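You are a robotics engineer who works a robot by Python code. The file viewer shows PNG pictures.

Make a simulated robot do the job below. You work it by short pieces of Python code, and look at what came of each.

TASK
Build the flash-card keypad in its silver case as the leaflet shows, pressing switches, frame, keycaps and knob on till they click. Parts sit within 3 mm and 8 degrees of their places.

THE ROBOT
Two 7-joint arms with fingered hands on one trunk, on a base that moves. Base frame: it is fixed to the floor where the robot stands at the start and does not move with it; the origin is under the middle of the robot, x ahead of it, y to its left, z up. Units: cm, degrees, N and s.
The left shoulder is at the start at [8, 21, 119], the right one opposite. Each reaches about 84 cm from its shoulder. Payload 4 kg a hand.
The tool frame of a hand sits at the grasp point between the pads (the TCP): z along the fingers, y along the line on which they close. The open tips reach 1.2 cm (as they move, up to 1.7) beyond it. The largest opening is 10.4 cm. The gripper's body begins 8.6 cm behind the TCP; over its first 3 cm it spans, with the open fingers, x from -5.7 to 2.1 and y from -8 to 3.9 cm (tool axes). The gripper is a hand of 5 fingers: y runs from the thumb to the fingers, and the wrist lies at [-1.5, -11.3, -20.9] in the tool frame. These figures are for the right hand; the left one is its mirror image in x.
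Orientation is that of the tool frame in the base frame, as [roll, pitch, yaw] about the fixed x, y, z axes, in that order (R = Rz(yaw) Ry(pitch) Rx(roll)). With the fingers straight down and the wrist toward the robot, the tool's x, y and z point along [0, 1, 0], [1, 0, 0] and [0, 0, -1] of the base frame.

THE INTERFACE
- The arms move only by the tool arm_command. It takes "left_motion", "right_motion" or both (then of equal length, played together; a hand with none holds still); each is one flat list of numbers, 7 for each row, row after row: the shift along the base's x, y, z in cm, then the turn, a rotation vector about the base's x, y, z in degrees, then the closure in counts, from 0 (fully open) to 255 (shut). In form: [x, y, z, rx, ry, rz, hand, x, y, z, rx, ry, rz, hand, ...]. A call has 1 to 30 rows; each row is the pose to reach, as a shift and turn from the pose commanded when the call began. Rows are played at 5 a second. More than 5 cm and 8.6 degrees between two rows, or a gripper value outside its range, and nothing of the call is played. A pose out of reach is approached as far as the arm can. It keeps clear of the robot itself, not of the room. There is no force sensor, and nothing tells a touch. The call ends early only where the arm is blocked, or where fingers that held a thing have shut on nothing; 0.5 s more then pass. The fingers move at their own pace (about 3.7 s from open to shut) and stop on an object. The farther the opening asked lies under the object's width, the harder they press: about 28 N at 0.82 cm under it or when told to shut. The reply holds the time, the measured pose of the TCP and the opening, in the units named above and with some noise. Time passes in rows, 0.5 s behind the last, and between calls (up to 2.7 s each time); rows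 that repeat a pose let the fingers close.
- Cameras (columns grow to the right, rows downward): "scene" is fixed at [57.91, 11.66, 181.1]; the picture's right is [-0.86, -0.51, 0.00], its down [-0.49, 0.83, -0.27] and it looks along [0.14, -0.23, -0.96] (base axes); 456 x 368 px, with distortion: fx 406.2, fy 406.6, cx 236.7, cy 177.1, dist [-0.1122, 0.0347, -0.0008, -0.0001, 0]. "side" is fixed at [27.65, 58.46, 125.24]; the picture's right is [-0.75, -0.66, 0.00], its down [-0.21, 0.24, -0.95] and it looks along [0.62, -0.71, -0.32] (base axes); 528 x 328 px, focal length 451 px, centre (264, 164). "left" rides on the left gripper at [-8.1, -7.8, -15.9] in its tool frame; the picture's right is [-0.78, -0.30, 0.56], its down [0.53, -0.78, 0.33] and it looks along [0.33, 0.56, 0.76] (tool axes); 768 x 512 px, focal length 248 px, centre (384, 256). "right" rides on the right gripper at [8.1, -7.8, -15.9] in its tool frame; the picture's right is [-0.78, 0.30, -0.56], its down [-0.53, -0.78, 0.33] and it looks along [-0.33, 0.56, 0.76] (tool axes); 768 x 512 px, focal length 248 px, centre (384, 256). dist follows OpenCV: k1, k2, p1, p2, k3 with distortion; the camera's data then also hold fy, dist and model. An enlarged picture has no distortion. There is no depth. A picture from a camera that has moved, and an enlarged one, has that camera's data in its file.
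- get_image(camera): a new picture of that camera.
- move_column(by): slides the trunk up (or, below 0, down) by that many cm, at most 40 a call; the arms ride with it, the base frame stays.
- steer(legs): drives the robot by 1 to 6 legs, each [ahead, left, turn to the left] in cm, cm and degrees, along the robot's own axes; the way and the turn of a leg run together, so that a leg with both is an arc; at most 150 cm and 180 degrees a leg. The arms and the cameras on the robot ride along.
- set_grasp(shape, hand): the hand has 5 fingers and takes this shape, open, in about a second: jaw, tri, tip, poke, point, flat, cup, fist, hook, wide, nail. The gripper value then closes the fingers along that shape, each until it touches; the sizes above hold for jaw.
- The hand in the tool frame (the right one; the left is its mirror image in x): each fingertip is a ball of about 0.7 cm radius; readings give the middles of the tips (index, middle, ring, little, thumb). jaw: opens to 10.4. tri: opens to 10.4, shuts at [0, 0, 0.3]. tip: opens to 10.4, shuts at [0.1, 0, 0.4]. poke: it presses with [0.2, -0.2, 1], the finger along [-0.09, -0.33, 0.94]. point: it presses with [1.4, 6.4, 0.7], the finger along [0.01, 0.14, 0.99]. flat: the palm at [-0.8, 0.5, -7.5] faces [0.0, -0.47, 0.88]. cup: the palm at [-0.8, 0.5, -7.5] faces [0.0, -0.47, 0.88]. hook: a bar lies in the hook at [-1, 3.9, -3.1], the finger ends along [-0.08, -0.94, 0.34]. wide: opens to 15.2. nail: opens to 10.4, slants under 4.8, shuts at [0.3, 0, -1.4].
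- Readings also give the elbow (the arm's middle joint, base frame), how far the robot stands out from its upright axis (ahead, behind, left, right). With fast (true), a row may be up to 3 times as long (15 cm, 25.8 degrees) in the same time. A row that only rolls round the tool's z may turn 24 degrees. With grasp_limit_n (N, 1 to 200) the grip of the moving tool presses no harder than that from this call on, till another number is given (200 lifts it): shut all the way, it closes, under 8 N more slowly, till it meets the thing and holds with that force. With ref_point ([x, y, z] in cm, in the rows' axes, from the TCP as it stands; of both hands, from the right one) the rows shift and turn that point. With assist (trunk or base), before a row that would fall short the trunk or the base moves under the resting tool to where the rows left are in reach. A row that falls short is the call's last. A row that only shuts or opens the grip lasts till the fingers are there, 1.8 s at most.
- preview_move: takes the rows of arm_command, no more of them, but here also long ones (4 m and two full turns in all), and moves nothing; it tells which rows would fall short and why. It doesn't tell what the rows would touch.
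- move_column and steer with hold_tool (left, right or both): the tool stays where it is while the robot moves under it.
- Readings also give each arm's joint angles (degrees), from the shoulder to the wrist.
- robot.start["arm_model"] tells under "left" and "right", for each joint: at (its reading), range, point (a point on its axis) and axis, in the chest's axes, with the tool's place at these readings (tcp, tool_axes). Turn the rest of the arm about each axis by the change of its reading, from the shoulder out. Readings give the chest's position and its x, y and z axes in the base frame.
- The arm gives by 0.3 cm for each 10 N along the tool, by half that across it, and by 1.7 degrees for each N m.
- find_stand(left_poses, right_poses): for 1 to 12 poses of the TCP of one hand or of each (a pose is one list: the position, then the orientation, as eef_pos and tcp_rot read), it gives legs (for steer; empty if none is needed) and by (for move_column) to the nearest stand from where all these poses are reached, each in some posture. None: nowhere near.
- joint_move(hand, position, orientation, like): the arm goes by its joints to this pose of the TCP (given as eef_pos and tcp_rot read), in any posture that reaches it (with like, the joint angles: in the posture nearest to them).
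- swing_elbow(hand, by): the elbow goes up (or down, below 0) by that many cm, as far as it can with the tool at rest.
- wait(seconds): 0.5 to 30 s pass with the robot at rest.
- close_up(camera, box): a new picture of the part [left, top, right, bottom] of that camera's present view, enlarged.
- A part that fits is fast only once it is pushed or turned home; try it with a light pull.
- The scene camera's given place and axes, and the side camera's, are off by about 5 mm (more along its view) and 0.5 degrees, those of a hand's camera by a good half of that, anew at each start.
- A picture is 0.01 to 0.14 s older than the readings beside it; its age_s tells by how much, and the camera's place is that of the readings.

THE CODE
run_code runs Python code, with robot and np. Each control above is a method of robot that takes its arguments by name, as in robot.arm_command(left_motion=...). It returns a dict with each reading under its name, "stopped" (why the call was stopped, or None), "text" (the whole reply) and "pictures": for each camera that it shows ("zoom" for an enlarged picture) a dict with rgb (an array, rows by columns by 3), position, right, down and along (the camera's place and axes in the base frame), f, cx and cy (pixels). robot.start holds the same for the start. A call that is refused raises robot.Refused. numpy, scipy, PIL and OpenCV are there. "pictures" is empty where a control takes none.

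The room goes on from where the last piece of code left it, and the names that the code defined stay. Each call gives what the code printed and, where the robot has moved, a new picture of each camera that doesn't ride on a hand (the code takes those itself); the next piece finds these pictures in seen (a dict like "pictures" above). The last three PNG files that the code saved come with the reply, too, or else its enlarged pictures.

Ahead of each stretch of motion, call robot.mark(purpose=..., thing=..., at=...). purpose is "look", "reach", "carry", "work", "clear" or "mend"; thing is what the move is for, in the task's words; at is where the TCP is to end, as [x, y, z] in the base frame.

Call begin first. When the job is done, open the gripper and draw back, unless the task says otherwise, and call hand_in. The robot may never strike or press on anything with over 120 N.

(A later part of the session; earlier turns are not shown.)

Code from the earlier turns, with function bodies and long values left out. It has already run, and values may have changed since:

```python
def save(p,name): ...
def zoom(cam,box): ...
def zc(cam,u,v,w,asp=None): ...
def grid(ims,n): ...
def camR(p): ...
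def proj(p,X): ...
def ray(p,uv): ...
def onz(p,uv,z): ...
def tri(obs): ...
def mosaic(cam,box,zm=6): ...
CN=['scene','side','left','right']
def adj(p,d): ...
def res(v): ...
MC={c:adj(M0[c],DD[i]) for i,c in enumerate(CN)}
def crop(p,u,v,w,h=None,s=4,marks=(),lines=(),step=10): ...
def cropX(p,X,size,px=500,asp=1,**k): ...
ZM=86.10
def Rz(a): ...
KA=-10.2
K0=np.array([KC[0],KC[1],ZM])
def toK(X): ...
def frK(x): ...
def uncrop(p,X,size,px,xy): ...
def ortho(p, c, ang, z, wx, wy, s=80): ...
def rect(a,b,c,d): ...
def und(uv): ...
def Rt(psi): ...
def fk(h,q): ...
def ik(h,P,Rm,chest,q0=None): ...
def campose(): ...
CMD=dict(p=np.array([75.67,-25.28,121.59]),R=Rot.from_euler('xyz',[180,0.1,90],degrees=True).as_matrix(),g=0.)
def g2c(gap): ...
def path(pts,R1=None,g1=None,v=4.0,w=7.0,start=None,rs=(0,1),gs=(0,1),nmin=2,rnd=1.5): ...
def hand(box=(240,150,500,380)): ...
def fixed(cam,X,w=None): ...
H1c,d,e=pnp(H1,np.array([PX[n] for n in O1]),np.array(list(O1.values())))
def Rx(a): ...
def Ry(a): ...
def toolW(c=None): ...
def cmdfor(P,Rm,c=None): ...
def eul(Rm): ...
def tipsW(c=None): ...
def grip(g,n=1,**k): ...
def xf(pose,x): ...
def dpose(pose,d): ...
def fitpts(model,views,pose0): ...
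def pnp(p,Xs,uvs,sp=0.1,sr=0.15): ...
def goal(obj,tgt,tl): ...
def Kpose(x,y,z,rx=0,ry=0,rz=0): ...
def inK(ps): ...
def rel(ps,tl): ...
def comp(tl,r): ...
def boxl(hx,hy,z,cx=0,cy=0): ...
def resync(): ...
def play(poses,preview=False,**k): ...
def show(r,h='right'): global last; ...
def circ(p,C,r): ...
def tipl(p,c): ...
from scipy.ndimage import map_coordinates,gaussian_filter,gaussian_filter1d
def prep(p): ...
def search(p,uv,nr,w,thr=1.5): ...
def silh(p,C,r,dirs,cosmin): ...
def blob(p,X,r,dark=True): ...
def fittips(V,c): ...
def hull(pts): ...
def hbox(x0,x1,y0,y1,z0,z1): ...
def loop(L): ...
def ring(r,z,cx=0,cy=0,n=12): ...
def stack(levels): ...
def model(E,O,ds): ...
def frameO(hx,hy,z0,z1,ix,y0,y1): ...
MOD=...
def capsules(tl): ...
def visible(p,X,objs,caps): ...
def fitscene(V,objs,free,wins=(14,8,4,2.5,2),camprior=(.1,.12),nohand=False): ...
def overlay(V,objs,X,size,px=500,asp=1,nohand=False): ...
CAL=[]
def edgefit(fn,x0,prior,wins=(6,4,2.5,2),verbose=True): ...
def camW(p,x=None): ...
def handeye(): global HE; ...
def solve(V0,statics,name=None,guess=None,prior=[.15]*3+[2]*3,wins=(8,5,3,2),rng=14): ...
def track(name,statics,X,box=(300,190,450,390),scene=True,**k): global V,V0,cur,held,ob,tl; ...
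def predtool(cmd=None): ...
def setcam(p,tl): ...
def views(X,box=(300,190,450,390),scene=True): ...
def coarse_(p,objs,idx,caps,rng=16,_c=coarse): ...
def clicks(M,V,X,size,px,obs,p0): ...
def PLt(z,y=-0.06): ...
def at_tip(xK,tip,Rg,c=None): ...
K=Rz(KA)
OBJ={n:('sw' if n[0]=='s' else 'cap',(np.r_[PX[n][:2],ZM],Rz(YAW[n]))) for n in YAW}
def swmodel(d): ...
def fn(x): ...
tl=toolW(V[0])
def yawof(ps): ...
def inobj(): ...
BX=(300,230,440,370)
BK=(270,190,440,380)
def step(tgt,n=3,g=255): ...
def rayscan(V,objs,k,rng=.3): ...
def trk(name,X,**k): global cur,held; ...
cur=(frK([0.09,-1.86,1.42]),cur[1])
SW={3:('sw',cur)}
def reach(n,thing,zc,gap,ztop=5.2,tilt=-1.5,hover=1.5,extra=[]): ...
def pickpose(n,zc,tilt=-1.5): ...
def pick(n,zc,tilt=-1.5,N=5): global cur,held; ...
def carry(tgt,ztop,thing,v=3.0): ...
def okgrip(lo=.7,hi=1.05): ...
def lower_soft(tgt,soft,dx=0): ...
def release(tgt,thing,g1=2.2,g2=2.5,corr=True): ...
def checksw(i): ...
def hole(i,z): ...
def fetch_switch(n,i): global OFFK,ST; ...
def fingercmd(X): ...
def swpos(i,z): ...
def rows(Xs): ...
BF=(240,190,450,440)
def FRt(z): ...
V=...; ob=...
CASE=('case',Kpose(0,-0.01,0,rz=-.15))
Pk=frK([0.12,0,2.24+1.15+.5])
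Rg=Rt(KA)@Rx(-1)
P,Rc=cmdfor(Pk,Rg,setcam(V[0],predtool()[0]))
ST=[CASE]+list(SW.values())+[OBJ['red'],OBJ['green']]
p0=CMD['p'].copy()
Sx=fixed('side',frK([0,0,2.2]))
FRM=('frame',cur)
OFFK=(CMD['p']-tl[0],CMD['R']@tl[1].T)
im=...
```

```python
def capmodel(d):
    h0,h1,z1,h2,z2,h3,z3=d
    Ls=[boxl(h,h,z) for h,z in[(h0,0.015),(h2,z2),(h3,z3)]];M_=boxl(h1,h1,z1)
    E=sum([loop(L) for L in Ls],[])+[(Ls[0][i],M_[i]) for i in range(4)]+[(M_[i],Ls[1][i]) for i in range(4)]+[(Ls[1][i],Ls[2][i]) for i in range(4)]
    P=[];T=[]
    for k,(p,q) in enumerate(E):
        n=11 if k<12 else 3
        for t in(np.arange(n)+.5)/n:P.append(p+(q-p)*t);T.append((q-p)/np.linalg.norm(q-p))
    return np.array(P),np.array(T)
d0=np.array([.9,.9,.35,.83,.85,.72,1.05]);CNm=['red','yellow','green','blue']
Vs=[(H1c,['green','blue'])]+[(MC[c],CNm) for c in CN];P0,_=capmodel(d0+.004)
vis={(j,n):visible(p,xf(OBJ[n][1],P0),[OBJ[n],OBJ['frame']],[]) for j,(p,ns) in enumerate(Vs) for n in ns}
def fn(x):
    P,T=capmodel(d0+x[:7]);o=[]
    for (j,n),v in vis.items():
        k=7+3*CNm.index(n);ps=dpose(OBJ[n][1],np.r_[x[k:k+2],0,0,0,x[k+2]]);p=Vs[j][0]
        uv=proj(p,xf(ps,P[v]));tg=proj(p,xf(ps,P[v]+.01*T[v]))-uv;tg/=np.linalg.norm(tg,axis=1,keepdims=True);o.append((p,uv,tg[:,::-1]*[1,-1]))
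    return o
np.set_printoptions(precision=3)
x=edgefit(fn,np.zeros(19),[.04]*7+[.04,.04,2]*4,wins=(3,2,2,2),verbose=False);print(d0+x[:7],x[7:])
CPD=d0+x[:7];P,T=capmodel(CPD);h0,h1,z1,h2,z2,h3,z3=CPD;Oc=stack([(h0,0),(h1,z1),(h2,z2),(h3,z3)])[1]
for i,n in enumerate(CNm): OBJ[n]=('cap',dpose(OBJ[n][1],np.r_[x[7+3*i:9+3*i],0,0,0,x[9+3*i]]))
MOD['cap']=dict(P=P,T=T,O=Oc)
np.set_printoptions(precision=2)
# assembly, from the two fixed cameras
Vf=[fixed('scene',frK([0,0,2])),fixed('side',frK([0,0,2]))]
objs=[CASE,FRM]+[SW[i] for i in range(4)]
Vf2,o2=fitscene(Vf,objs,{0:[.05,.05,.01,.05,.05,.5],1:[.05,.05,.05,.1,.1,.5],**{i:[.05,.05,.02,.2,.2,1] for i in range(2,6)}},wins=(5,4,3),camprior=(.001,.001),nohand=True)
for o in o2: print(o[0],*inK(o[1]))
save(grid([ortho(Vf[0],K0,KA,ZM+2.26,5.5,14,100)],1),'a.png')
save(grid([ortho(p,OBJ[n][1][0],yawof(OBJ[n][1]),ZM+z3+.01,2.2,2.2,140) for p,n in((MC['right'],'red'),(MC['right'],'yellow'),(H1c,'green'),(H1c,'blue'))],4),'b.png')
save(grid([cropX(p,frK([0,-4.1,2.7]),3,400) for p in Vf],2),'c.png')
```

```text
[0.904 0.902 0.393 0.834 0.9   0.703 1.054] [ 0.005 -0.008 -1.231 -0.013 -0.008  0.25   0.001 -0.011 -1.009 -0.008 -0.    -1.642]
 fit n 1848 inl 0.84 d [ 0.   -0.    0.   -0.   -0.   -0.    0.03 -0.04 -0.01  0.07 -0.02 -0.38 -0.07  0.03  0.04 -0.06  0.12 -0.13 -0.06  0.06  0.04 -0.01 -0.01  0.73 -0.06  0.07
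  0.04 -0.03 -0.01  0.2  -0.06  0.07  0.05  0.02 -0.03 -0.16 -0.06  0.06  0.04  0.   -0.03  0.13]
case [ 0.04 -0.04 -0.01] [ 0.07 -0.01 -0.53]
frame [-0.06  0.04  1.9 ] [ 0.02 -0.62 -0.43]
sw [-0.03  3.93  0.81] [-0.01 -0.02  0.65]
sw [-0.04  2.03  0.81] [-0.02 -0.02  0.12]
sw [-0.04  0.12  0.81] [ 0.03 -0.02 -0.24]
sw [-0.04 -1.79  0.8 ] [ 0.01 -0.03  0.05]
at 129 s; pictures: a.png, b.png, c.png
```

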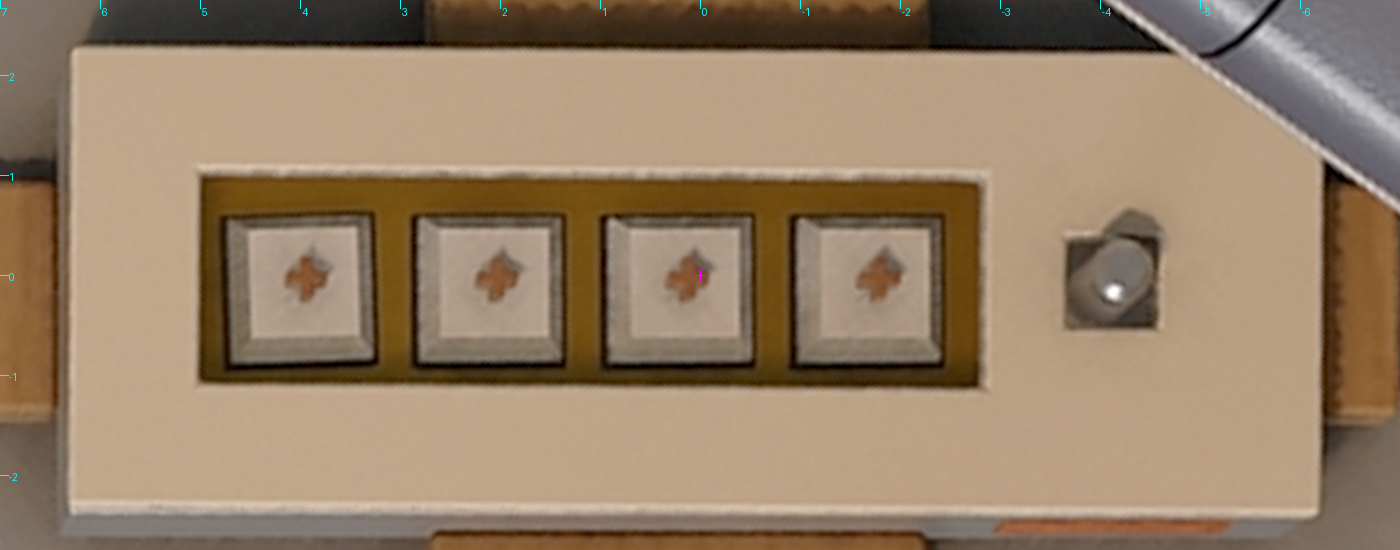

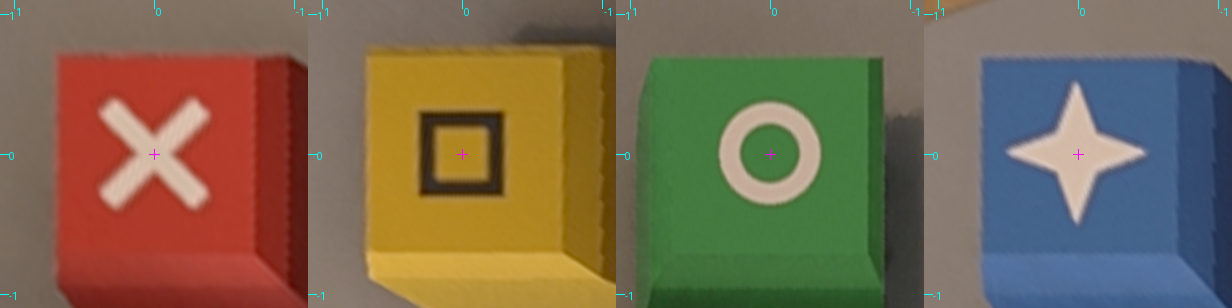

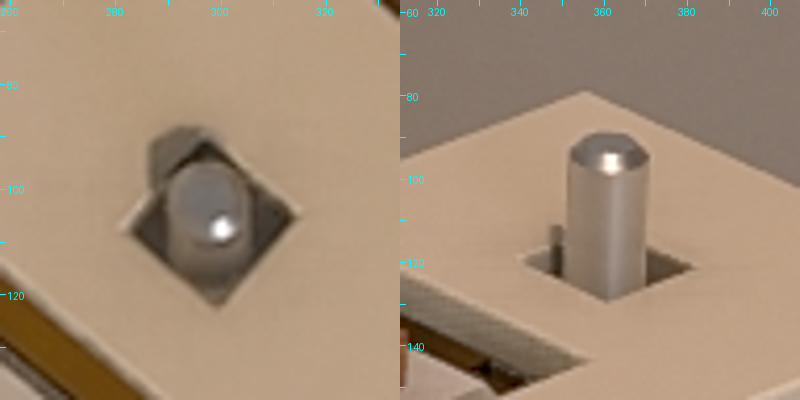

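```python
for i in range(4): SW[i]=('sw',((SW[i][1][0]+o2[2+i][1][0])/2,Rz(KA+(1.2 if i==0 else -.1))))
FRM=('frame',Kpose(-.02,.03,1.87,rz=-.3));CASE=('case',Kpose(0,0,0,rz=-.25))
zl=z3+.012
def poly(q): q=np.array(q,float);q=np.r_[q,q[:1]];return loop(np.c_[q,np.full(len(q),zl)])
a_,b_=.48,.08;xr=np.array([(a_,b_),(b_,b_),(b_,a_),(-b_,a_),(-b_,b_),(-a_,b_),(-a_,-b_),(-b_,-b_),(-b_,-a_),(b_,-a_),(b_,-b_),(a_,-b_)])@Rz(45)[:2,:2]
LG=dict(red=poly(xr),yellow=loop(boxl(.3,.3,zl))+loop(boxl(.2,.2,zl)),green=ring(.367,zl,n=24)+ring(.215,zl,n=16),blue=poly([(.52,0),(.125,.125),(0,.52),(-.125,.125),(-.52,0),(-.125,-.125),(0,-.52),(.125,-.125)]))
for n in CNm:
    m=model(LG[n],[],.08);MOD[n]=dict(P=np.r_[MOD['cap']['P'],m['P']],T=np.r_[MOD['cap']['T'],m['T']],O=Oc);OBJ[n]=(n,OBJ[n][1])
CAL.pop();track(None,[OBJ['blue'],OBJ['red']],OBJ['blue'][1][0],box=(200,210,440,400),scene=False)
print('  tips',((tipsW(V[0])[[0,4]]-OBJ['blue'][1][0])@OBJ['blue'][1][1]).ravel())
def tipl(p,c):
    t=tipsW(c);return [circ(p,t[0],.68),circ(p,t[4],.75)]+([circ(p,t[1],.68)] if last['right_shape'] in('tri','jaw') else [])
save(grid(overlay(V[:1],ob,OBJ['blue'][1][0]+[0,0,.6],4,400)+[cropX(V[1],OBJ['blue'][1][0]+[0,0,1.5],6,400,lines=tipl(V[1],V[0]))],2),'a.png')
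```

```text
reading-pred [ 0.01 -0.03 -0.27] [-0.45  0.28 -0.21]
 coarse [0. 1.] None fit n 168 inl 0.95 d [-0.01  0.01 -0.01 -0.01 -0.05 -0.02]
  tool [87.13 -5.39 88.6 ] [178.39   0.45  60.79] in case [17.17  0.01  2.5 ]
  tips [ 2.16 -0.07  2.1  -2.35 -0.13  2.15]
at 129 s; pictures: a.png
```

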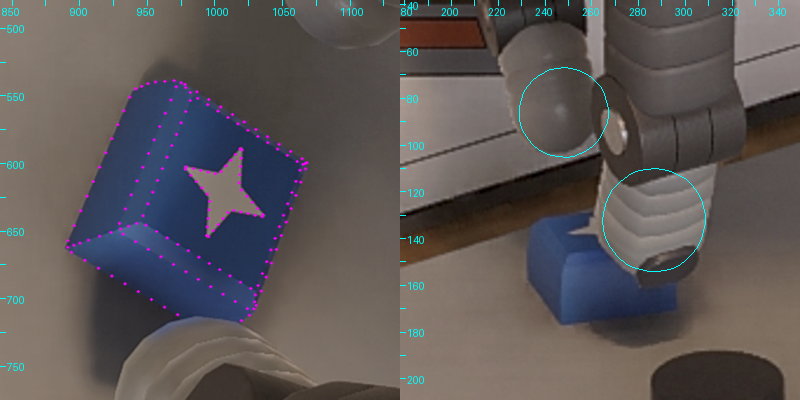

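```python
pick('blue',0.78,N=2.5)
save(grid(overlay(V[:2],ob,cur[0]+[0,0,.7],5,450),2),'a.png')
```

```text
t 131.1  pos [87.44, -5.39, 87.38] [178.3, -0.1, 59.3] cmd [87.45 -5.33 87.53] gap 1.14 tips [0.11, 1.13, 0.39] [-0.05, -1.7, 0.36] 
 reading-pred [-0.06  0.01 -0.09] [-0.09 -0.07 -0.05]
 coarse [0. 0.] [-11.  15.] fit n 198 inl 0.93 d [ 0.06 -0.11  0.01 -0.03 -0.04  0.    0.07 -0.06  0.09  0.18  0.02  0.76]
  blue in case [17.03  0.1  -0.06] [  0.15   0.11 -19.68] tool [17.23 -0.08  1.15]
  moved [-0.1  -0.01 -0.06] [0.15 0.11 0.76]
  tips in part [ 1.39 -0.01  0.85 -1.44 -0.13  0.8 ]
at 131 s; pictures: scene, side, a.png
```

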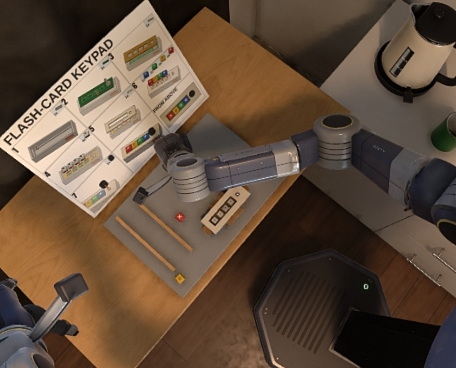

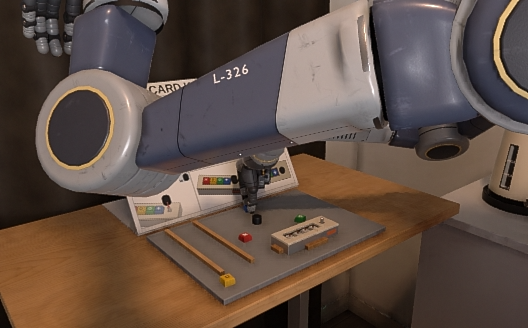

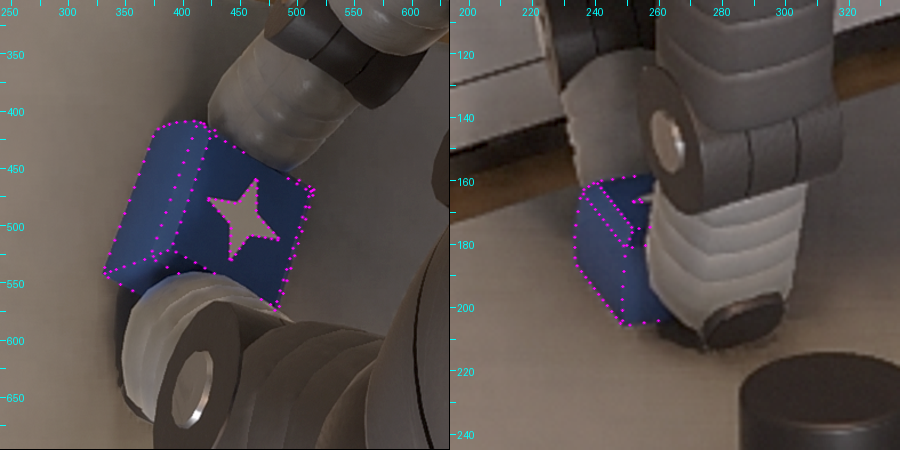

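```python
def stem(i,z): return (np.r_[SW[i][1][0][:2],ZM+z],Rz(yawof(SW[i][1])*.5+KA*.5))
robot.mark(purpose='carry',thing='blue keycap',at=[float(x) for x in stem(3,3.3)[0]])
play([(CMD['p']+[0,0,d],CMD['R'],255) for d in(.25,.7)])
track('blue',[],OBJ['blue'][1][0]+[0,0,1.5],box=BX,rng=20,prior=[.15,.15,.15]+[4]*3,scene=False);CAL.pop();inobj()
save(grid(overlay(V[:2],ob,cur[0]+[0,0,.7],5,400),2),'a.png')
```

```text
t 131.9  pos [87.44, -5.3, 88.08] [178.3, -0.2, 59.3] cmd [87.45 -5.33 88.23] gap 1.14 tips [0.14, 1.19, 0.44] [-0.05, -1.7, 0.36] 
 reading-pred [ 0.04  0.09 -0.02] [-0.29 -0.26 -0.04]
 coarse [0. 0.] [-1. -1.] fit n 209 inl 0.93 d [-0.03  0.   -0.06  0.02 -0.   -0.01 -0.05  0.04 -0.05  0.84  0.08 -0.19]
  blue in case [16.9   0.25  0.58] [  0.81   0.53 -19.87] tool [17.11  0.03  1.77]
  tips in part [ 1.46  0.    0.8  -1.43 -0.16  0.78]
at 132 s; pictures: scene, side, a.png
```

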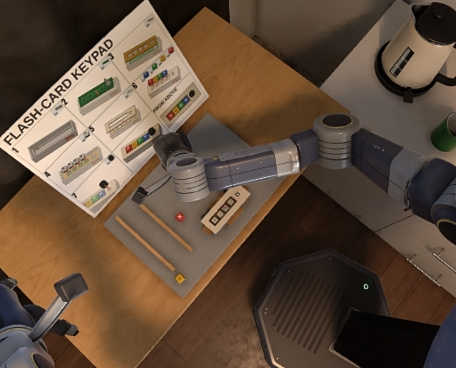

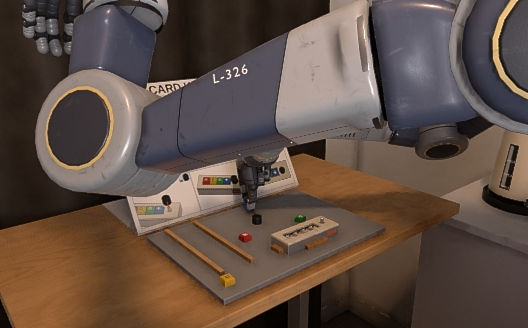

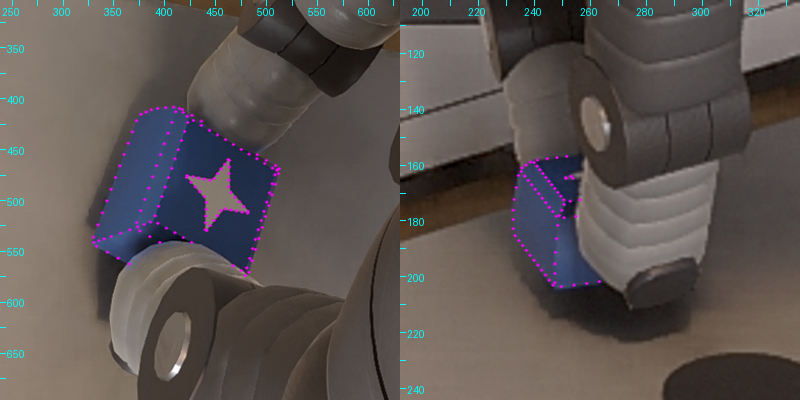

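```python
OFFK=(OFFK[0]+[0,0,.08],OFFK[1])
carry(stem(3,2.75),3.4,'blue keycap',v=3.0)
CAP={};ST=[CASE,FRM]+list(SW.values())
trk('blue',stem(3,2.8)[0],rng=20);print('target',inK(stem(3,2.75)))
save(grid(overlay(V,ob,cur[0]+K@[0,.8,0],7,560),3),'a.png')
```

```text
t 134.3  pos [70.58, -4.16, 90.34] [177.6, 0.9, 78.8] cmd [70.5  -4.29 90.26] gap 1.14 tips [0.12, 1.11, 0.54] [-0.05, -1.7, 0.36] 
 reading-pred [0.16 0.1  0.17] [ 0.19 -0.19 -0.22]
 coarse [-2.  6.] [0. 0.] fit n 1015 inl 0.8 d [ 0.01 -0.03 -0.03  0.03 -0.01 -0.03  0.01 -0.03 -0.05 -0.11  0.07  0.  ]
  blue in case [ 0.19 -1.76  2.75] [-0.39 -0.11 -0.45] tool [ 0.43 -1.87  3.97]
  ray -0.01 -> [ 0.18 -1.76  2.76] [-0.39 -0.11 -0.45]
  tips in part [ 1.38 -0.02  0.71 -1.44 -0.16  0.78]
target (array([-0.01, -1.82,  2.75]), array([ 0.  ,  0.  , -0.05]))
at 134 s; pictures: scene, side, a.png
```

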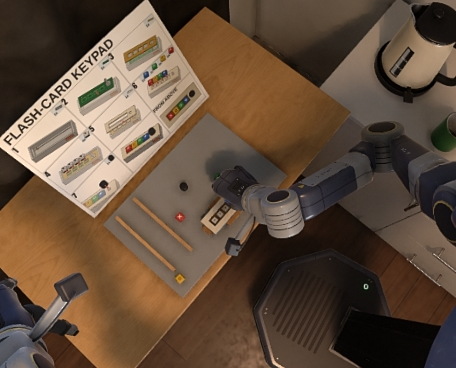

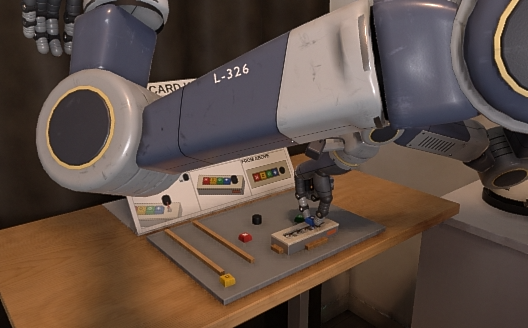

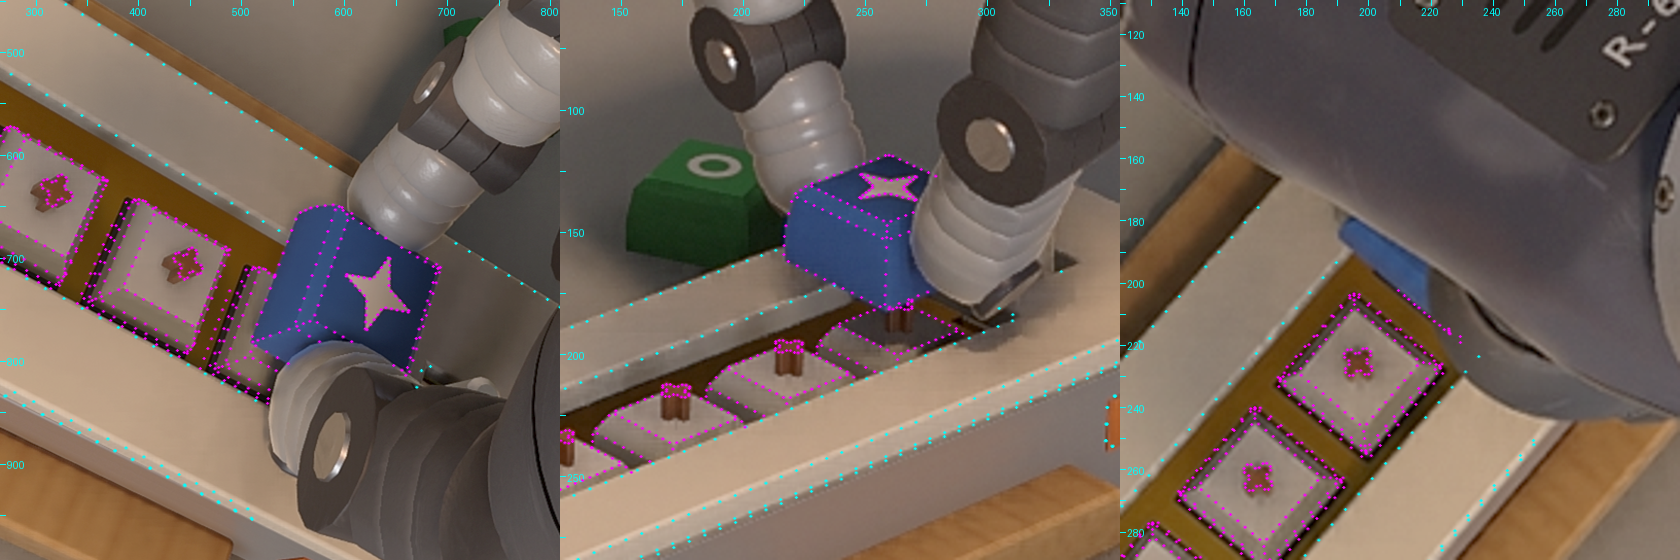

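```python
step(stem(3,2.22),3)
trk('blue',stem(3,2.8)[0]);print('target',inK(stem(3,2.22)),toK(tipsW(V[0])[[0,4]]))
save(grid(overlay(V[:2],ob,cur[0]+K@[0,.5,.3],6,500),2),'a.png')
```

```text
t 135.1  pos [70.33, -4.3, 89.65] [178.1, 0.6, 79.1] cmd [70.31 -4.32 89.71] gap 1.14 tips [0.09, 1.21, 0.5] [0.09, -1.68, 0.38] 
 reading-pred [-0.18  0.06 -0.07] [0.01 0.34 0.03]
 coarse [-4. -4.] [-1. -2.] fit n 1005 inl 0.8 d [ 0.06 -0.02  0.04  0.07  0.21  0.1   0.02  0.01 -0.03  1.18  0.09 -0.37]
  blue in case [-0.02 -1.85  2.2 ] [ 1.12  0.44 -0.41] tool [ 0.21 -1.99  3.44]
  ray 0.0 -> [-0.02 -1.85  2.2 ] [ 1.12  0.44 -0.41]
  tips in part [ 1.46 -0.05  0.79 -1.44 -0.04  0.8 ]
target (array([-0.01, -1.82,  2.22]), array([ 0.  ,  0.  , -0.05])) [[ 1.44 -1.92  2.98]
 [-1.45 -1.89  3.01]]
at 135 s; pictures: scene, side, a.png
```

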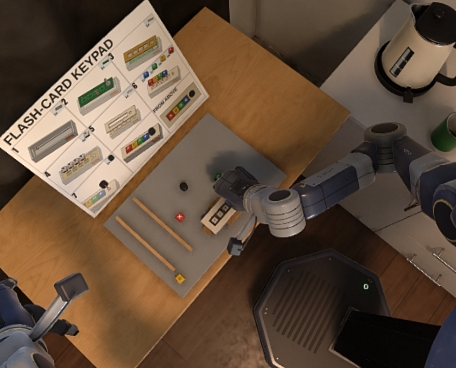

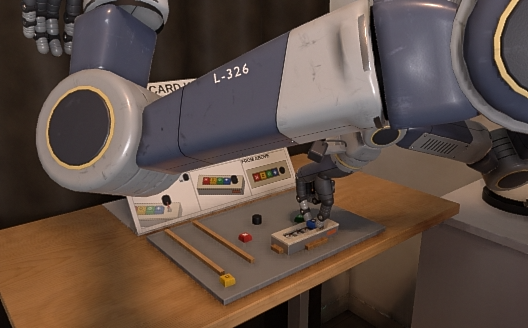

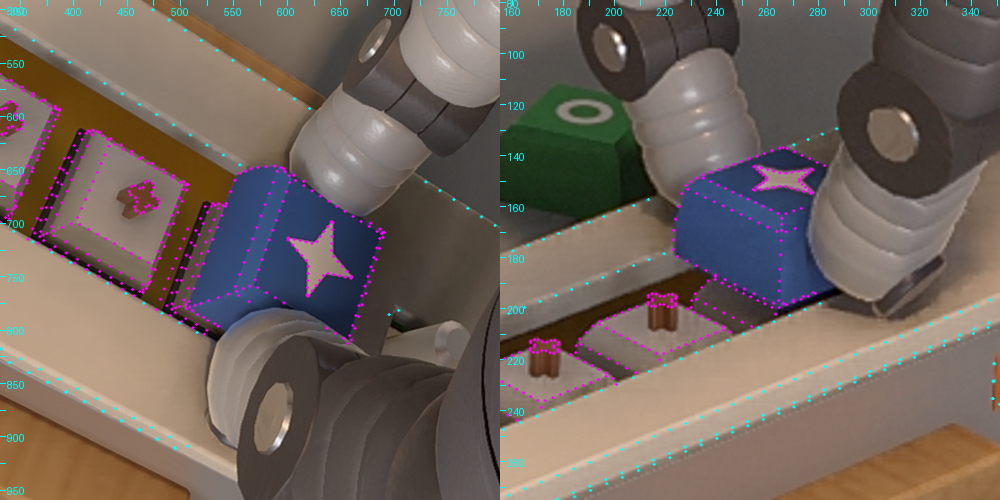

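```python
OFFK=(CMD['p']-tl[0],CMD['R']@tl[1].T);pre=cur
release(stem(3,0),'blue keycap',2.3,2.7,corr=False)
def settle(n,i,zs=np.arange(1.6,2.45,.03)):
    global V,ob,tl,cur
    track(None,ST,stem(i,2.8)[0],box=BK);H=V[0];g=prep(H);gy,gx=np.gradient(gaussian_filter(g,(1.5,1.5,0)),axis=(0,1));m=MOD[n];ps=stem(i,2.1);v=visible(H,xf(ps,m['P']),[(n,ps),FRM],capsules(tl));sc=[]
    for z in zs:
        ps=stem(i,z);X=xf(ps,m['P'][v]);uv=proj(H,X);tg=proj(H,X+.01*m['T'][v]@ps[1].T)-uv;tg/=np.linalg.norm(tg,axis=1,keepdims=True);U=uv.astype(int)
        sc.append(np.linalg.norm(gx[U[:,1],U[:,0]]*tg[:,1:]-gy[U[:,1],U[:,0]]*tg[:,:1],axis=1).mean())
    z=zs[np.argmax(sc)];CAL.pop();trk(n,stem(i,2.8)[0],guess=stem(i,z),rng=10,prior=[.1]*3+[5]*3)
settle('blue',3)
save(grid(overlay(V[:2],ob,cur[0]+K@[0,.5,.3],6,500),2),'a.png')
```

```text
release corr [ 0.02  0.03 -0.  ] 0.4
t 136.6  pos [70.38, -4.31, 89.96] [178.1, 0.6, 79.1] cmd [70.31 -4.32 89.96] gap 2.49 tips [-0.06, 2.12, 0.5] [0.13, -2.16, 0.29] 
 reading-pred [-0.03  0.16 -0.02] [-0.19 -0.05 -0.02]
 coarse [ 1. -4.] None fit n 740 inl 0.78 d [ 0.04 -0.04  0.03  0.11  0.14  0.05]
  tool [70.05 -4.36 89.76] [178.24   0.65  79.28] in case [ 0.18 -1.99  3.66]
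 reading-pred [-0.03  0.16 -0.02] [-0.19 -0.05 -0.02]
 coarse [ 1. -4.] [0. 2.] fit n 1039 inl 0.82 d [ 0.04 -0.04  0.02  0.12  0.1   0.01  0.01 -0.   -0.01  0.43  0.29  2.25]
  blue in case [-0.01 -1.83  2.03] [0.38 0.35 2.21] tool [ 0.18 -2.    3.66]
  ray -0.01 -> [-0.02 -1.83  2.04] [0.38 0.35 2.21]
  tips in part [ 2.31 -0.34  1.2  -1.96  0.06  1.25]
at 137 s; pictures: scene, side, a.png
```

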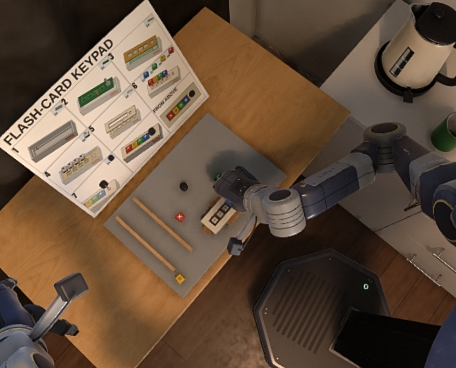

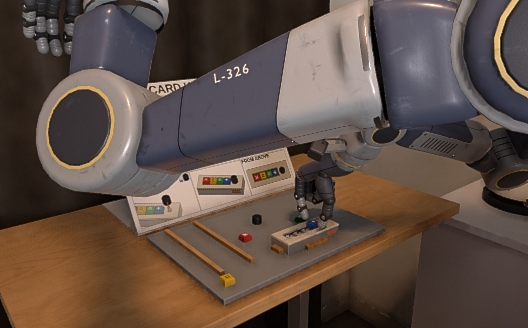

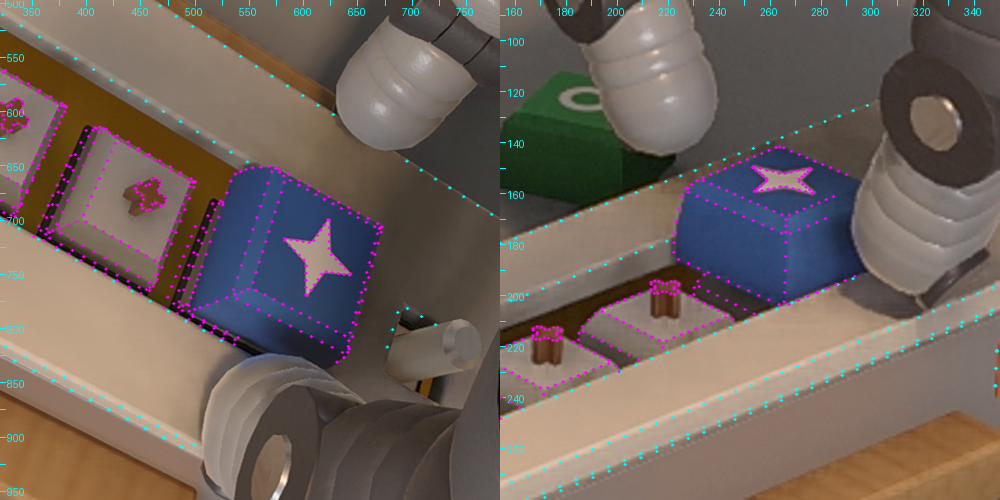

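```python
CAP[3]=('blue',cur)
reach('green','green keycap',0.8,2.35,ztop=5.3,tilt=-1,extra=[CASE,FRM])
save(grid(overlay(V[:1],ob,OBJ['green'][1][0]+[0,0,.6],8,450)+[cropX(V[1],OBJ['green'][1][0]+[-1,0,2],8,450,lines=tipl(V[1],V[0]))],2),'a.png')
```

```text
t 138.2  pos [75.95, -8.06, 88.88] [178.9, 0.0, 103.4] cmd [75.95 -8.09 88.97] gap 2.56 tips [-0.05, 1.9, 0.45] [-0.06, -1.93, 0.32] 
 reading-pred [-0.05  0.02 -0.01] [-0.07 -0.35  0.02]
 coarse [ 7. -9.] None fit n 201 inl 0.92 d [-0.08 -0.02  0.06  0.03 -0.12  0.15]
  tool [75.52 -8.13 88.74] [178.74   0.2  103.65] in case [ 6.23 -4.74  2.64]
  tips [ 1.78 -0.06  2.23 -2.05 -0.08  2.28]
at 138 s; pictures: scene, side, a.png
```

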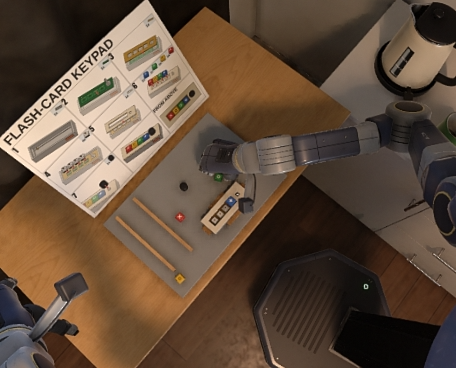

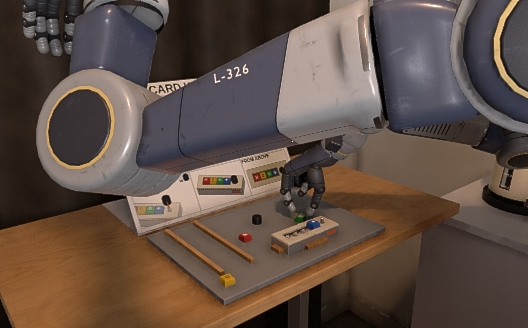

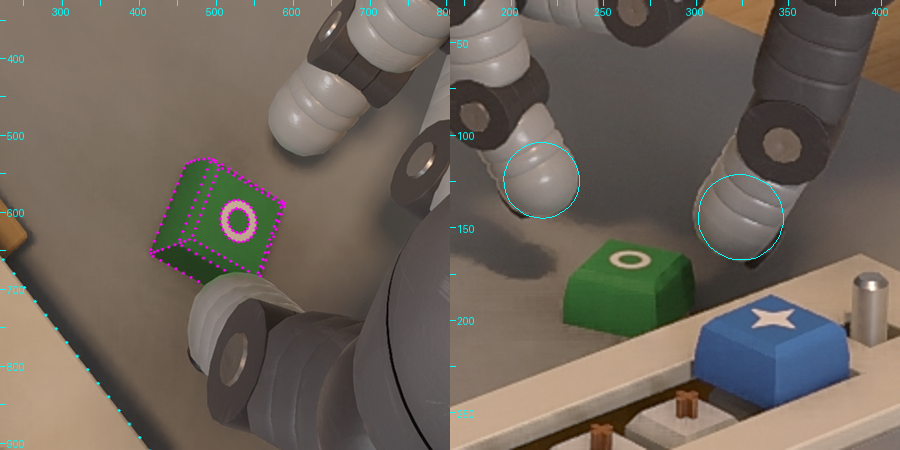

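```python
def sh(ps,d): return (ps[0]+K@np.array(d,float),ps[1])
def fetch_cap(n,i,tilt=-1.5,ztop=3.6):
    global ST,OFFK
    pick(n,0.8,tilt,N=2.5);im=overlay(V[:1],ob,cur[0]+[0,0,.7],5,380)
    if okgrip(.6,.93):
        carry(sh(stem(i,2.9),[0,.25,0]),ztop,n+' keycap',v=3.0);ST=[CASE,FRM]+[SW[j] for j in range(i+1)]+list(CAP.values())
        trk(n,stem(i,2.8)[0],rng=20);im+=overlay(V[:1],ob,cur[0]+[0,0,.4],6,380)
        if okgrip(.6,.98) and np.linalg.norm(cur[0]-stem(i,2.9)[0])<.6 and np.abs(inK(cur)[1]).max()<4:
            step(sh(stem(i,2.23),[0,.03,0]),4)
            trk(n,stem(i,2.8)[0]);print('target',inK(stem(i,2.23)),toK(tipsW(V[0])[[0,4]]).ravel());OFFK=(CMD['p']-tl[0],CMD['R']@tl[1].T)
            im+=overlay(V[:2],ob,cur[0]+[0,0,.4],6,380)
    save(grid(im,4),'a.png')
fetch_cap('green',2,-1)
```

```text
t 140.3  pos [76.03, -8.13, 87.45] [178.9, 0.0, 103.4] cmd [76.12 -8.08 87.49] gap 1.23 tips [0.07, 1.29, 0.47] [-0.01, -1.48, 0.25] 
 reading-pred [ 0.12 -0.16  0.1 ] [-0.12 -0.17  0.01]
 coarse [0. 0.] [-8.  1.] fit n 350 inl 0.95 d [ 0.05 -0.05  0.03 -0.03 -0.03 -0.01  0.04 -0.05  0.06  0.12  0.28  0.16]
  green in case [ 6.32 -4.67 -0.  ] [ 0.18  0.24 23.85] tool [ 6.47 -4.77  1.2 ]
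  moved [-0.02  0.01 -0.  ] [0.18 0.24 0.16]
  tips in part [ 1.39 -0.09  0.77 -1.38 -0.16  0.93]
t 142.5  pos [70.66, -1.99, 90.23] [178.2, 0.2, 79.5] cmd [70.57 -2.15 90.38] gap 1.2 tips [0.07, 1.29, 0.47] [0.1, -1.5, 0.31] 
 reading-pred [ 0.05 -0.01 -0.1 ] [-0.16 -0.22 -0.18]
 coarse [3. 8.] [-4. -3.] fit n 831 inl 0.85 d [ 0.07 -0.03 -0.04  0.07  0.11 -0.14  0.01 -0.03 -0.08  0.85  0.81 -1.99]
  green in case [-0.08  0.43  2.73] [ 0.54  0.58 -1.99] tool [0.   0.21 3.97]
  ray 0.0 -> [-0.08  0.43  2.73] [ 0.54  0.58 -1.99]
  tips in part [ 1.38 -0.1   0.83 -1.42 -0.15  0.88]
t 143.6  pos [70.58, -2.42, 89.76] [177.9, 1.1, 81.8] cmd [70.58 -2.45 89.89] gap 1.23 tips [0.07, 1.29, 0.47] [0.01, -1.45, 0.33] 
 reading-pred [-0.14  0.07  0.06] [-0.2   0.09  0.2 ]
 coarse [ 4. -2.] [4. 2.] fit n 814 inl 0.82 d [-0.    0.04  0.07 -0.12  0.13  0.13 -0.03  0.03  0.09 -0.5   0.63  3.02]
  green in case [-0.09  0.12  2.3 ] [-0.67  0.56  3.05] tool [-0.01 -0.02  3.52]
  ray 0.0 -> [-0.09  0.12  2.3 ] [-0.67  0.56  3.05]
  tips in part [ 1.38 -0.12  0.81 -1.37 -0.12  0.82]
target (array([-0.  ,  0.09,  2.23]), array([ 0.  ,  0.  , -0.05])) [ 1.3   0.08  3.1  -1.44 -0.07  3.14]
at 144 s; pictures: scene, side, a.png
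```

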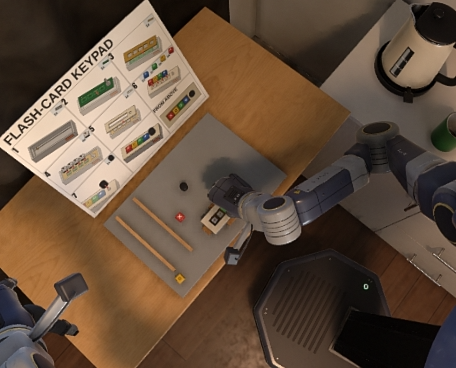

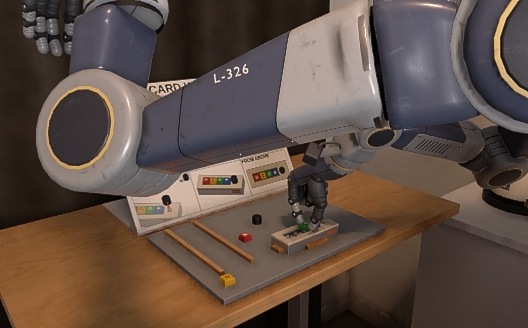

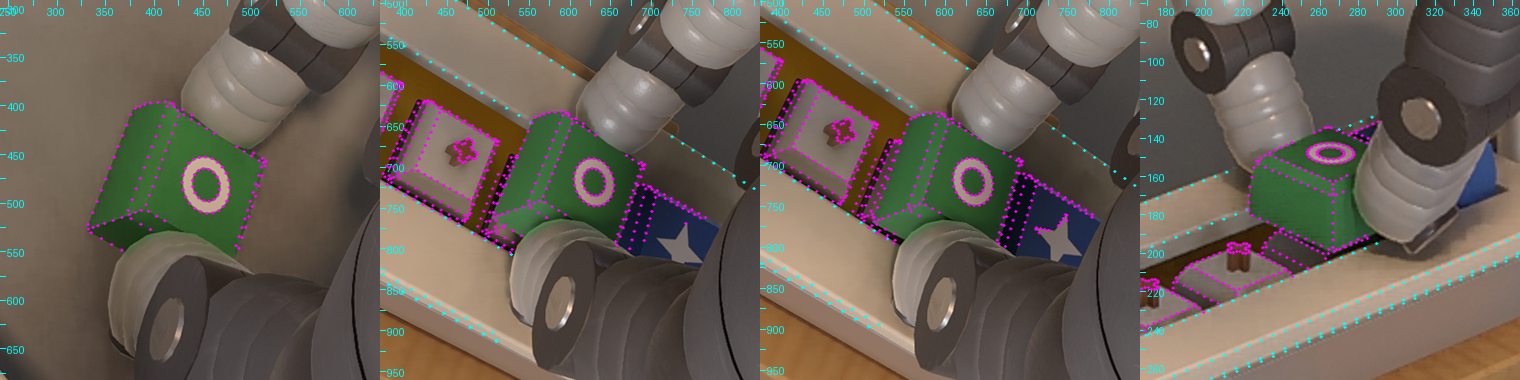

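```python
t=sh(stem(2,2.19),[0,.01,0]);step((t[0],Rz(.7)@t[1]),2)
trk('green',stem(2,2.8)[0]);print('target',inK(stem(2,2.19)),toK(tipsW(V[0])[[0,4]]).ravel());OFFK=(CMD['p']-tl[0],CMD['R']@tl[1].T)
def aligned(t,tol=.055): return np.linalg.norm((cur[0]-t[0])[:2])<tol and abs(yawof(cur)-yawof(t))<2.6 and np.abs(inK(cur)[1][:2]).max()<3
if aligned(stem(2,0)):
    release(stem(2,0),'green keycap',2.3,2.7,corr=False);settle('green',2)
save(grid(overlay(V[:2],ob,cur[0]+K@[0,0,.3],6,450),2),'a.png')
```

```text
t 144.1  pos [70.63, -2.48, 89.72] [177.1, 0.3, 79.1] cmd [70.64 -2.5  89.77] gap 1.23 tips [0.07, 1.29, 0.47] [0.01, -1.45, 0.33] 
 reading-pred [ 0.06 -0.07  0.1 ] [-0.05 -0.28 -0.05]
 coarse [-7.  2.] [0. 0.] fit n 855 inl 0.83 d [ 0.06  0.02  0.02  0.02  0.12 -0.13  0.01 -0.01 -0.03 -0.15 -0.   -0.02]
  green in case [0.07 0.03 2.24] [-0.15 -0.14  0.6 ] tool [ 0.12 -0.11  3.49]
  ray 0.0 -> [0.07 0.03 2.24] [-0.15 -0.14  0.6 ]
  tips in part [ 1.36 -0.11  0.83 -1.38 -0.1   0.86]
target (array([-0.  ,  0.09,  2.19]), array([ 0.  ,  0.  , -0.05])) [ 1.43 -0.06  3.07 -1.32 -0.09  3.09]
at 144 s; pictures: scene, side, a.png
```

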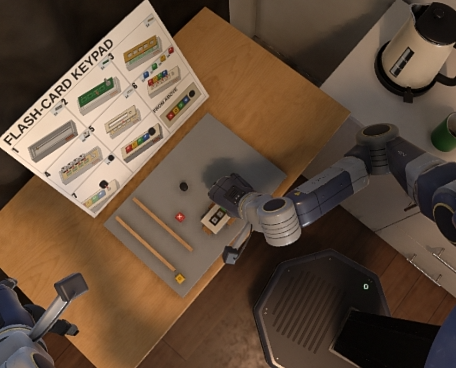

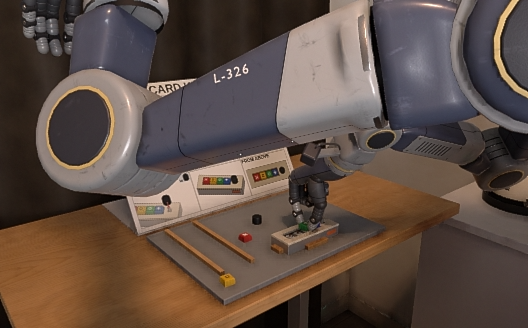

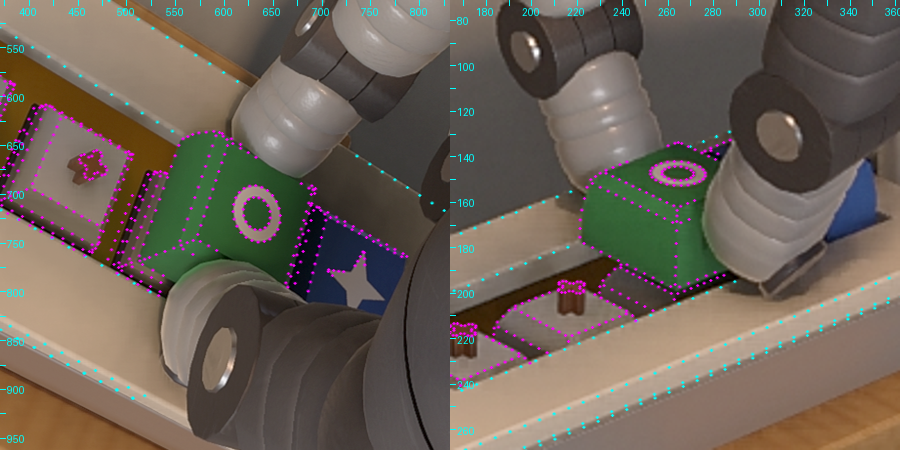

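```python
def seat_release(n,i,gain=.7):
    t=stem(i,0);d=(t[0]-cur[0])*[1,1,0]*gain;dz=min(0,max(2.98-toK(tipsW(V[0])[[0,4]])[:,2].mean(),-.15));p0=CMD['p']+d+[0,0,dz];Rc=Rz((yawof(t)-yawof(cur))*.6)@CMD['R'];print('corr',d,dz)
    play([(p0,Rc,255)]);trk(n,stem(i,2.8)[0])
    if aligned(stem(i,0),.07):
        release(t,n+' keycap',2.3,2.7,corr=False);settle(n,i);return True
seat_release('green',2)
save(grid(overlay(V[:2],ob,cur[0]+K@[0,0,.3],6,450),2),'a.png')
```

```text
corr [-0.04  0.05 -0.  ] -0.10263448665527974
t 144.5  pos [70.61, -2.48, 89.7] [177.2, 0.4, 78.8] cmd [70.6  -2.45 89.67] gap 1.23 tips [0.07, 1.29, 0.47] [0.01, -1.45, 0.33] 
 reading-pred [-0.04 -0.03 -0.01] [ 0.01 -0.23  0.17]
 coarse [-6.  3.] [-1.  0.] fit n 849 inl 0.84 d [ 0.01 -0.    0.04 -0.    0.14  0.16 -0.02  0.05  0.04  2.    0.3   0.68]
  green in case [0.04 0.09 2.22] [1.8  0.4  0.97] tool [ 0.11 -0.1   3.47]
  ray 0.0 -> [0.04 0.09 2.22] [1.8  0.4  0.97]
  tips in part [ 1.37 -0.14  0.85 -1.37 -0.11  0.85]
  release corr [-0.04  0.02 -0.  ] -1.0
t 146.2  pos [70.55, -2.33, 89.86] [177.2, 0.4, 78.8] cmd [70.6  -2.45 89.92] gap 2.88 tips [-0.01, 1.98, 0.37] [-0.03, -2.44, 0.32] 
 reading-pred [-0.1   0.06 -0.14] [-0.07 -0.26 -0.21]
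 coarse [12. -3.] None fit n 707 inl 0.77 d [ 0.07  0.    0.03  0.04  0.14 -0.19]
  tool [70.26 -2.37 89.7 ] [177.53   0.47  78.65] in case [ 0.03 -0.    3.6 ]
 reading-pred [-0.1   0.06 -0.14] [-0.07 -0.26 -0.21]
 coarse [12. -3.] [0. 0.] fit n 995 inl 0.84 d [ 0.07 -0.    0.03  0.06  0.14 -0.2  -0.01  0.01  0.01  0.23  0.53  2.41]
  green in case [-0.01  0.1   2.03] [0.14 0.56 2.36] tool [ 0.03 -0.    3.6 ]
  ray 0.0 -> [-0.01  0.1   2.03] [0.14 0.56 2.36]
  tips in part [ 2.02 -0.24  1.31 -2.39  0.01  1.12]
at 146 s; pictures: scene, side, a.png
```

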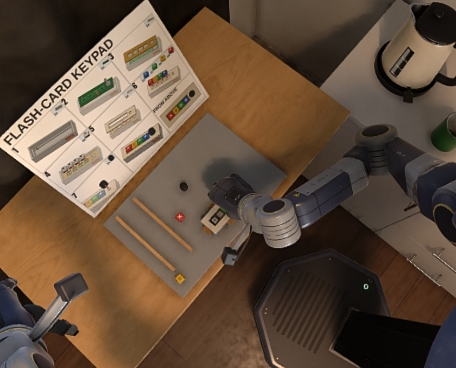

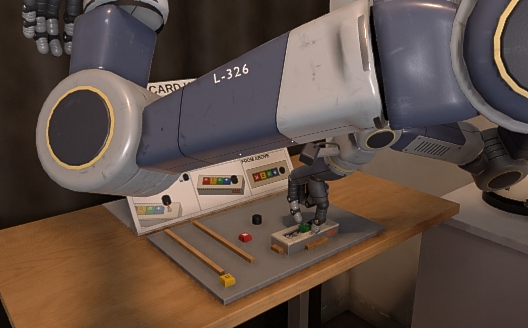

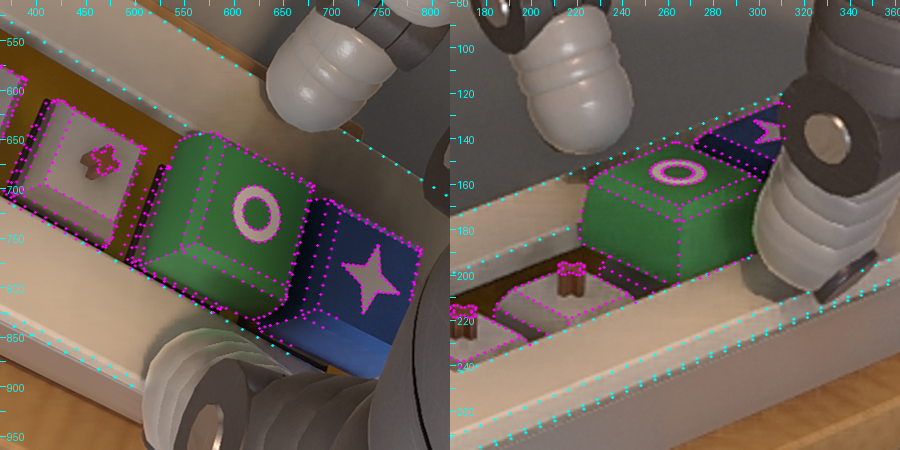

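```python
CAP[2]=('green',cur)
yo=OBJ['yellow'][1];Cs=fixed('scene',yo[0]);Ss=fixed('side',yo[0])
save(grid([ortho(Cs,yo[0],yawof(yo),ZM+.8,8,6,70),ortho(MC['right'],yo[0],yawof(yo),ZM+.8,8,6,70),ortho(Ss,yo[0],yawof(yo),ZM+.8,8,6,70)],3),'a.png')
```

```text
at 146 s; pictures: a.png
```

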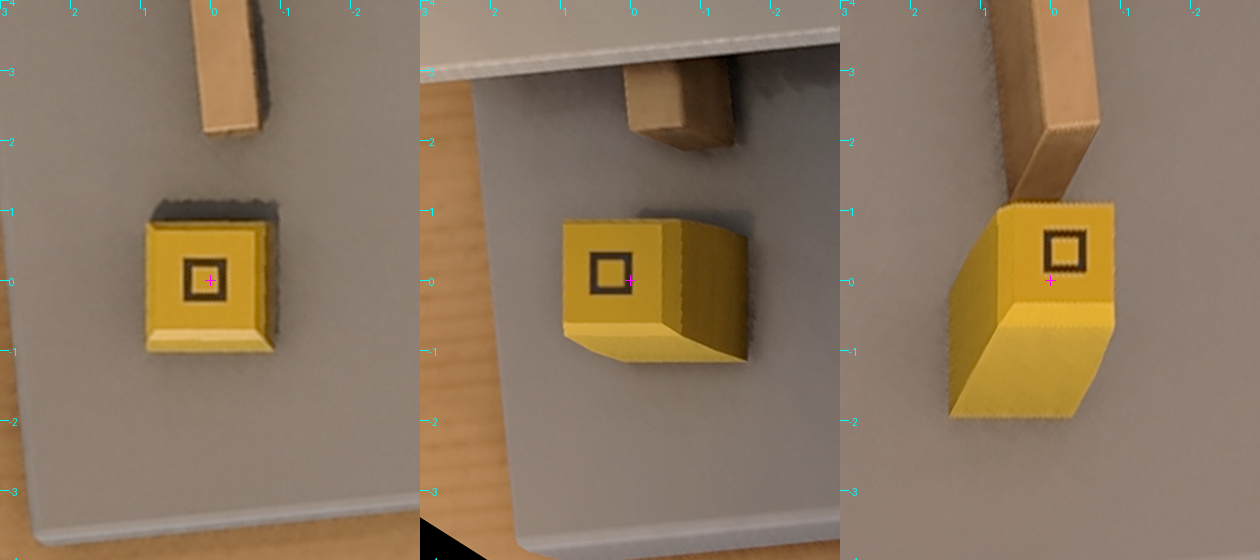

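```python
_pp=pickpose
def pickpose(n,zc,tilt=-1.5,dx=-.42):
    P,Rg=_pp(n,zc,tilt);return (P+OBJ[n][1][1]@[dx,.08,0] if n=='yellow' else P),Rg
reach('yellow','yellow keycap',0.8,2.4,ztop=5.0,tilt=-2)
save(grid(overlay(V[:1],ob,yo[0]+[0,0,.9],7,450)+[cropX(V[1],yo[0]+[0,0,1.5],7,450,lines=tipl(V[1],V[0]))],2),'a.png')
```

```text
t 149.3  pos [71.12, 16.96, 88.88] [177.8, -0.2, 74.1] cmd [71.05 16.92 88.98] gap 2.37 tips [-0.01, 2.01, 0.39] [0.01, -1.99, 0.26] 
 reading-pred [ 0.08 -0.06  0.01] [ 0.01 -0.22  0.09]
 coarse [-4.  3.] None fit n 176 inl 0.93 d [ 0.   -0.03 -0.04  0.02 -0.03  0.  ]
  tool [70.81 16.9  88.77] [177.81  -0.11  74.14] in case [-2.84 19.06  2.67]
  tips [ 1.75 -0.04  2.36 -2.25 -0.02  2.33]
at 149 s; pictures: scene, side, a.png
```

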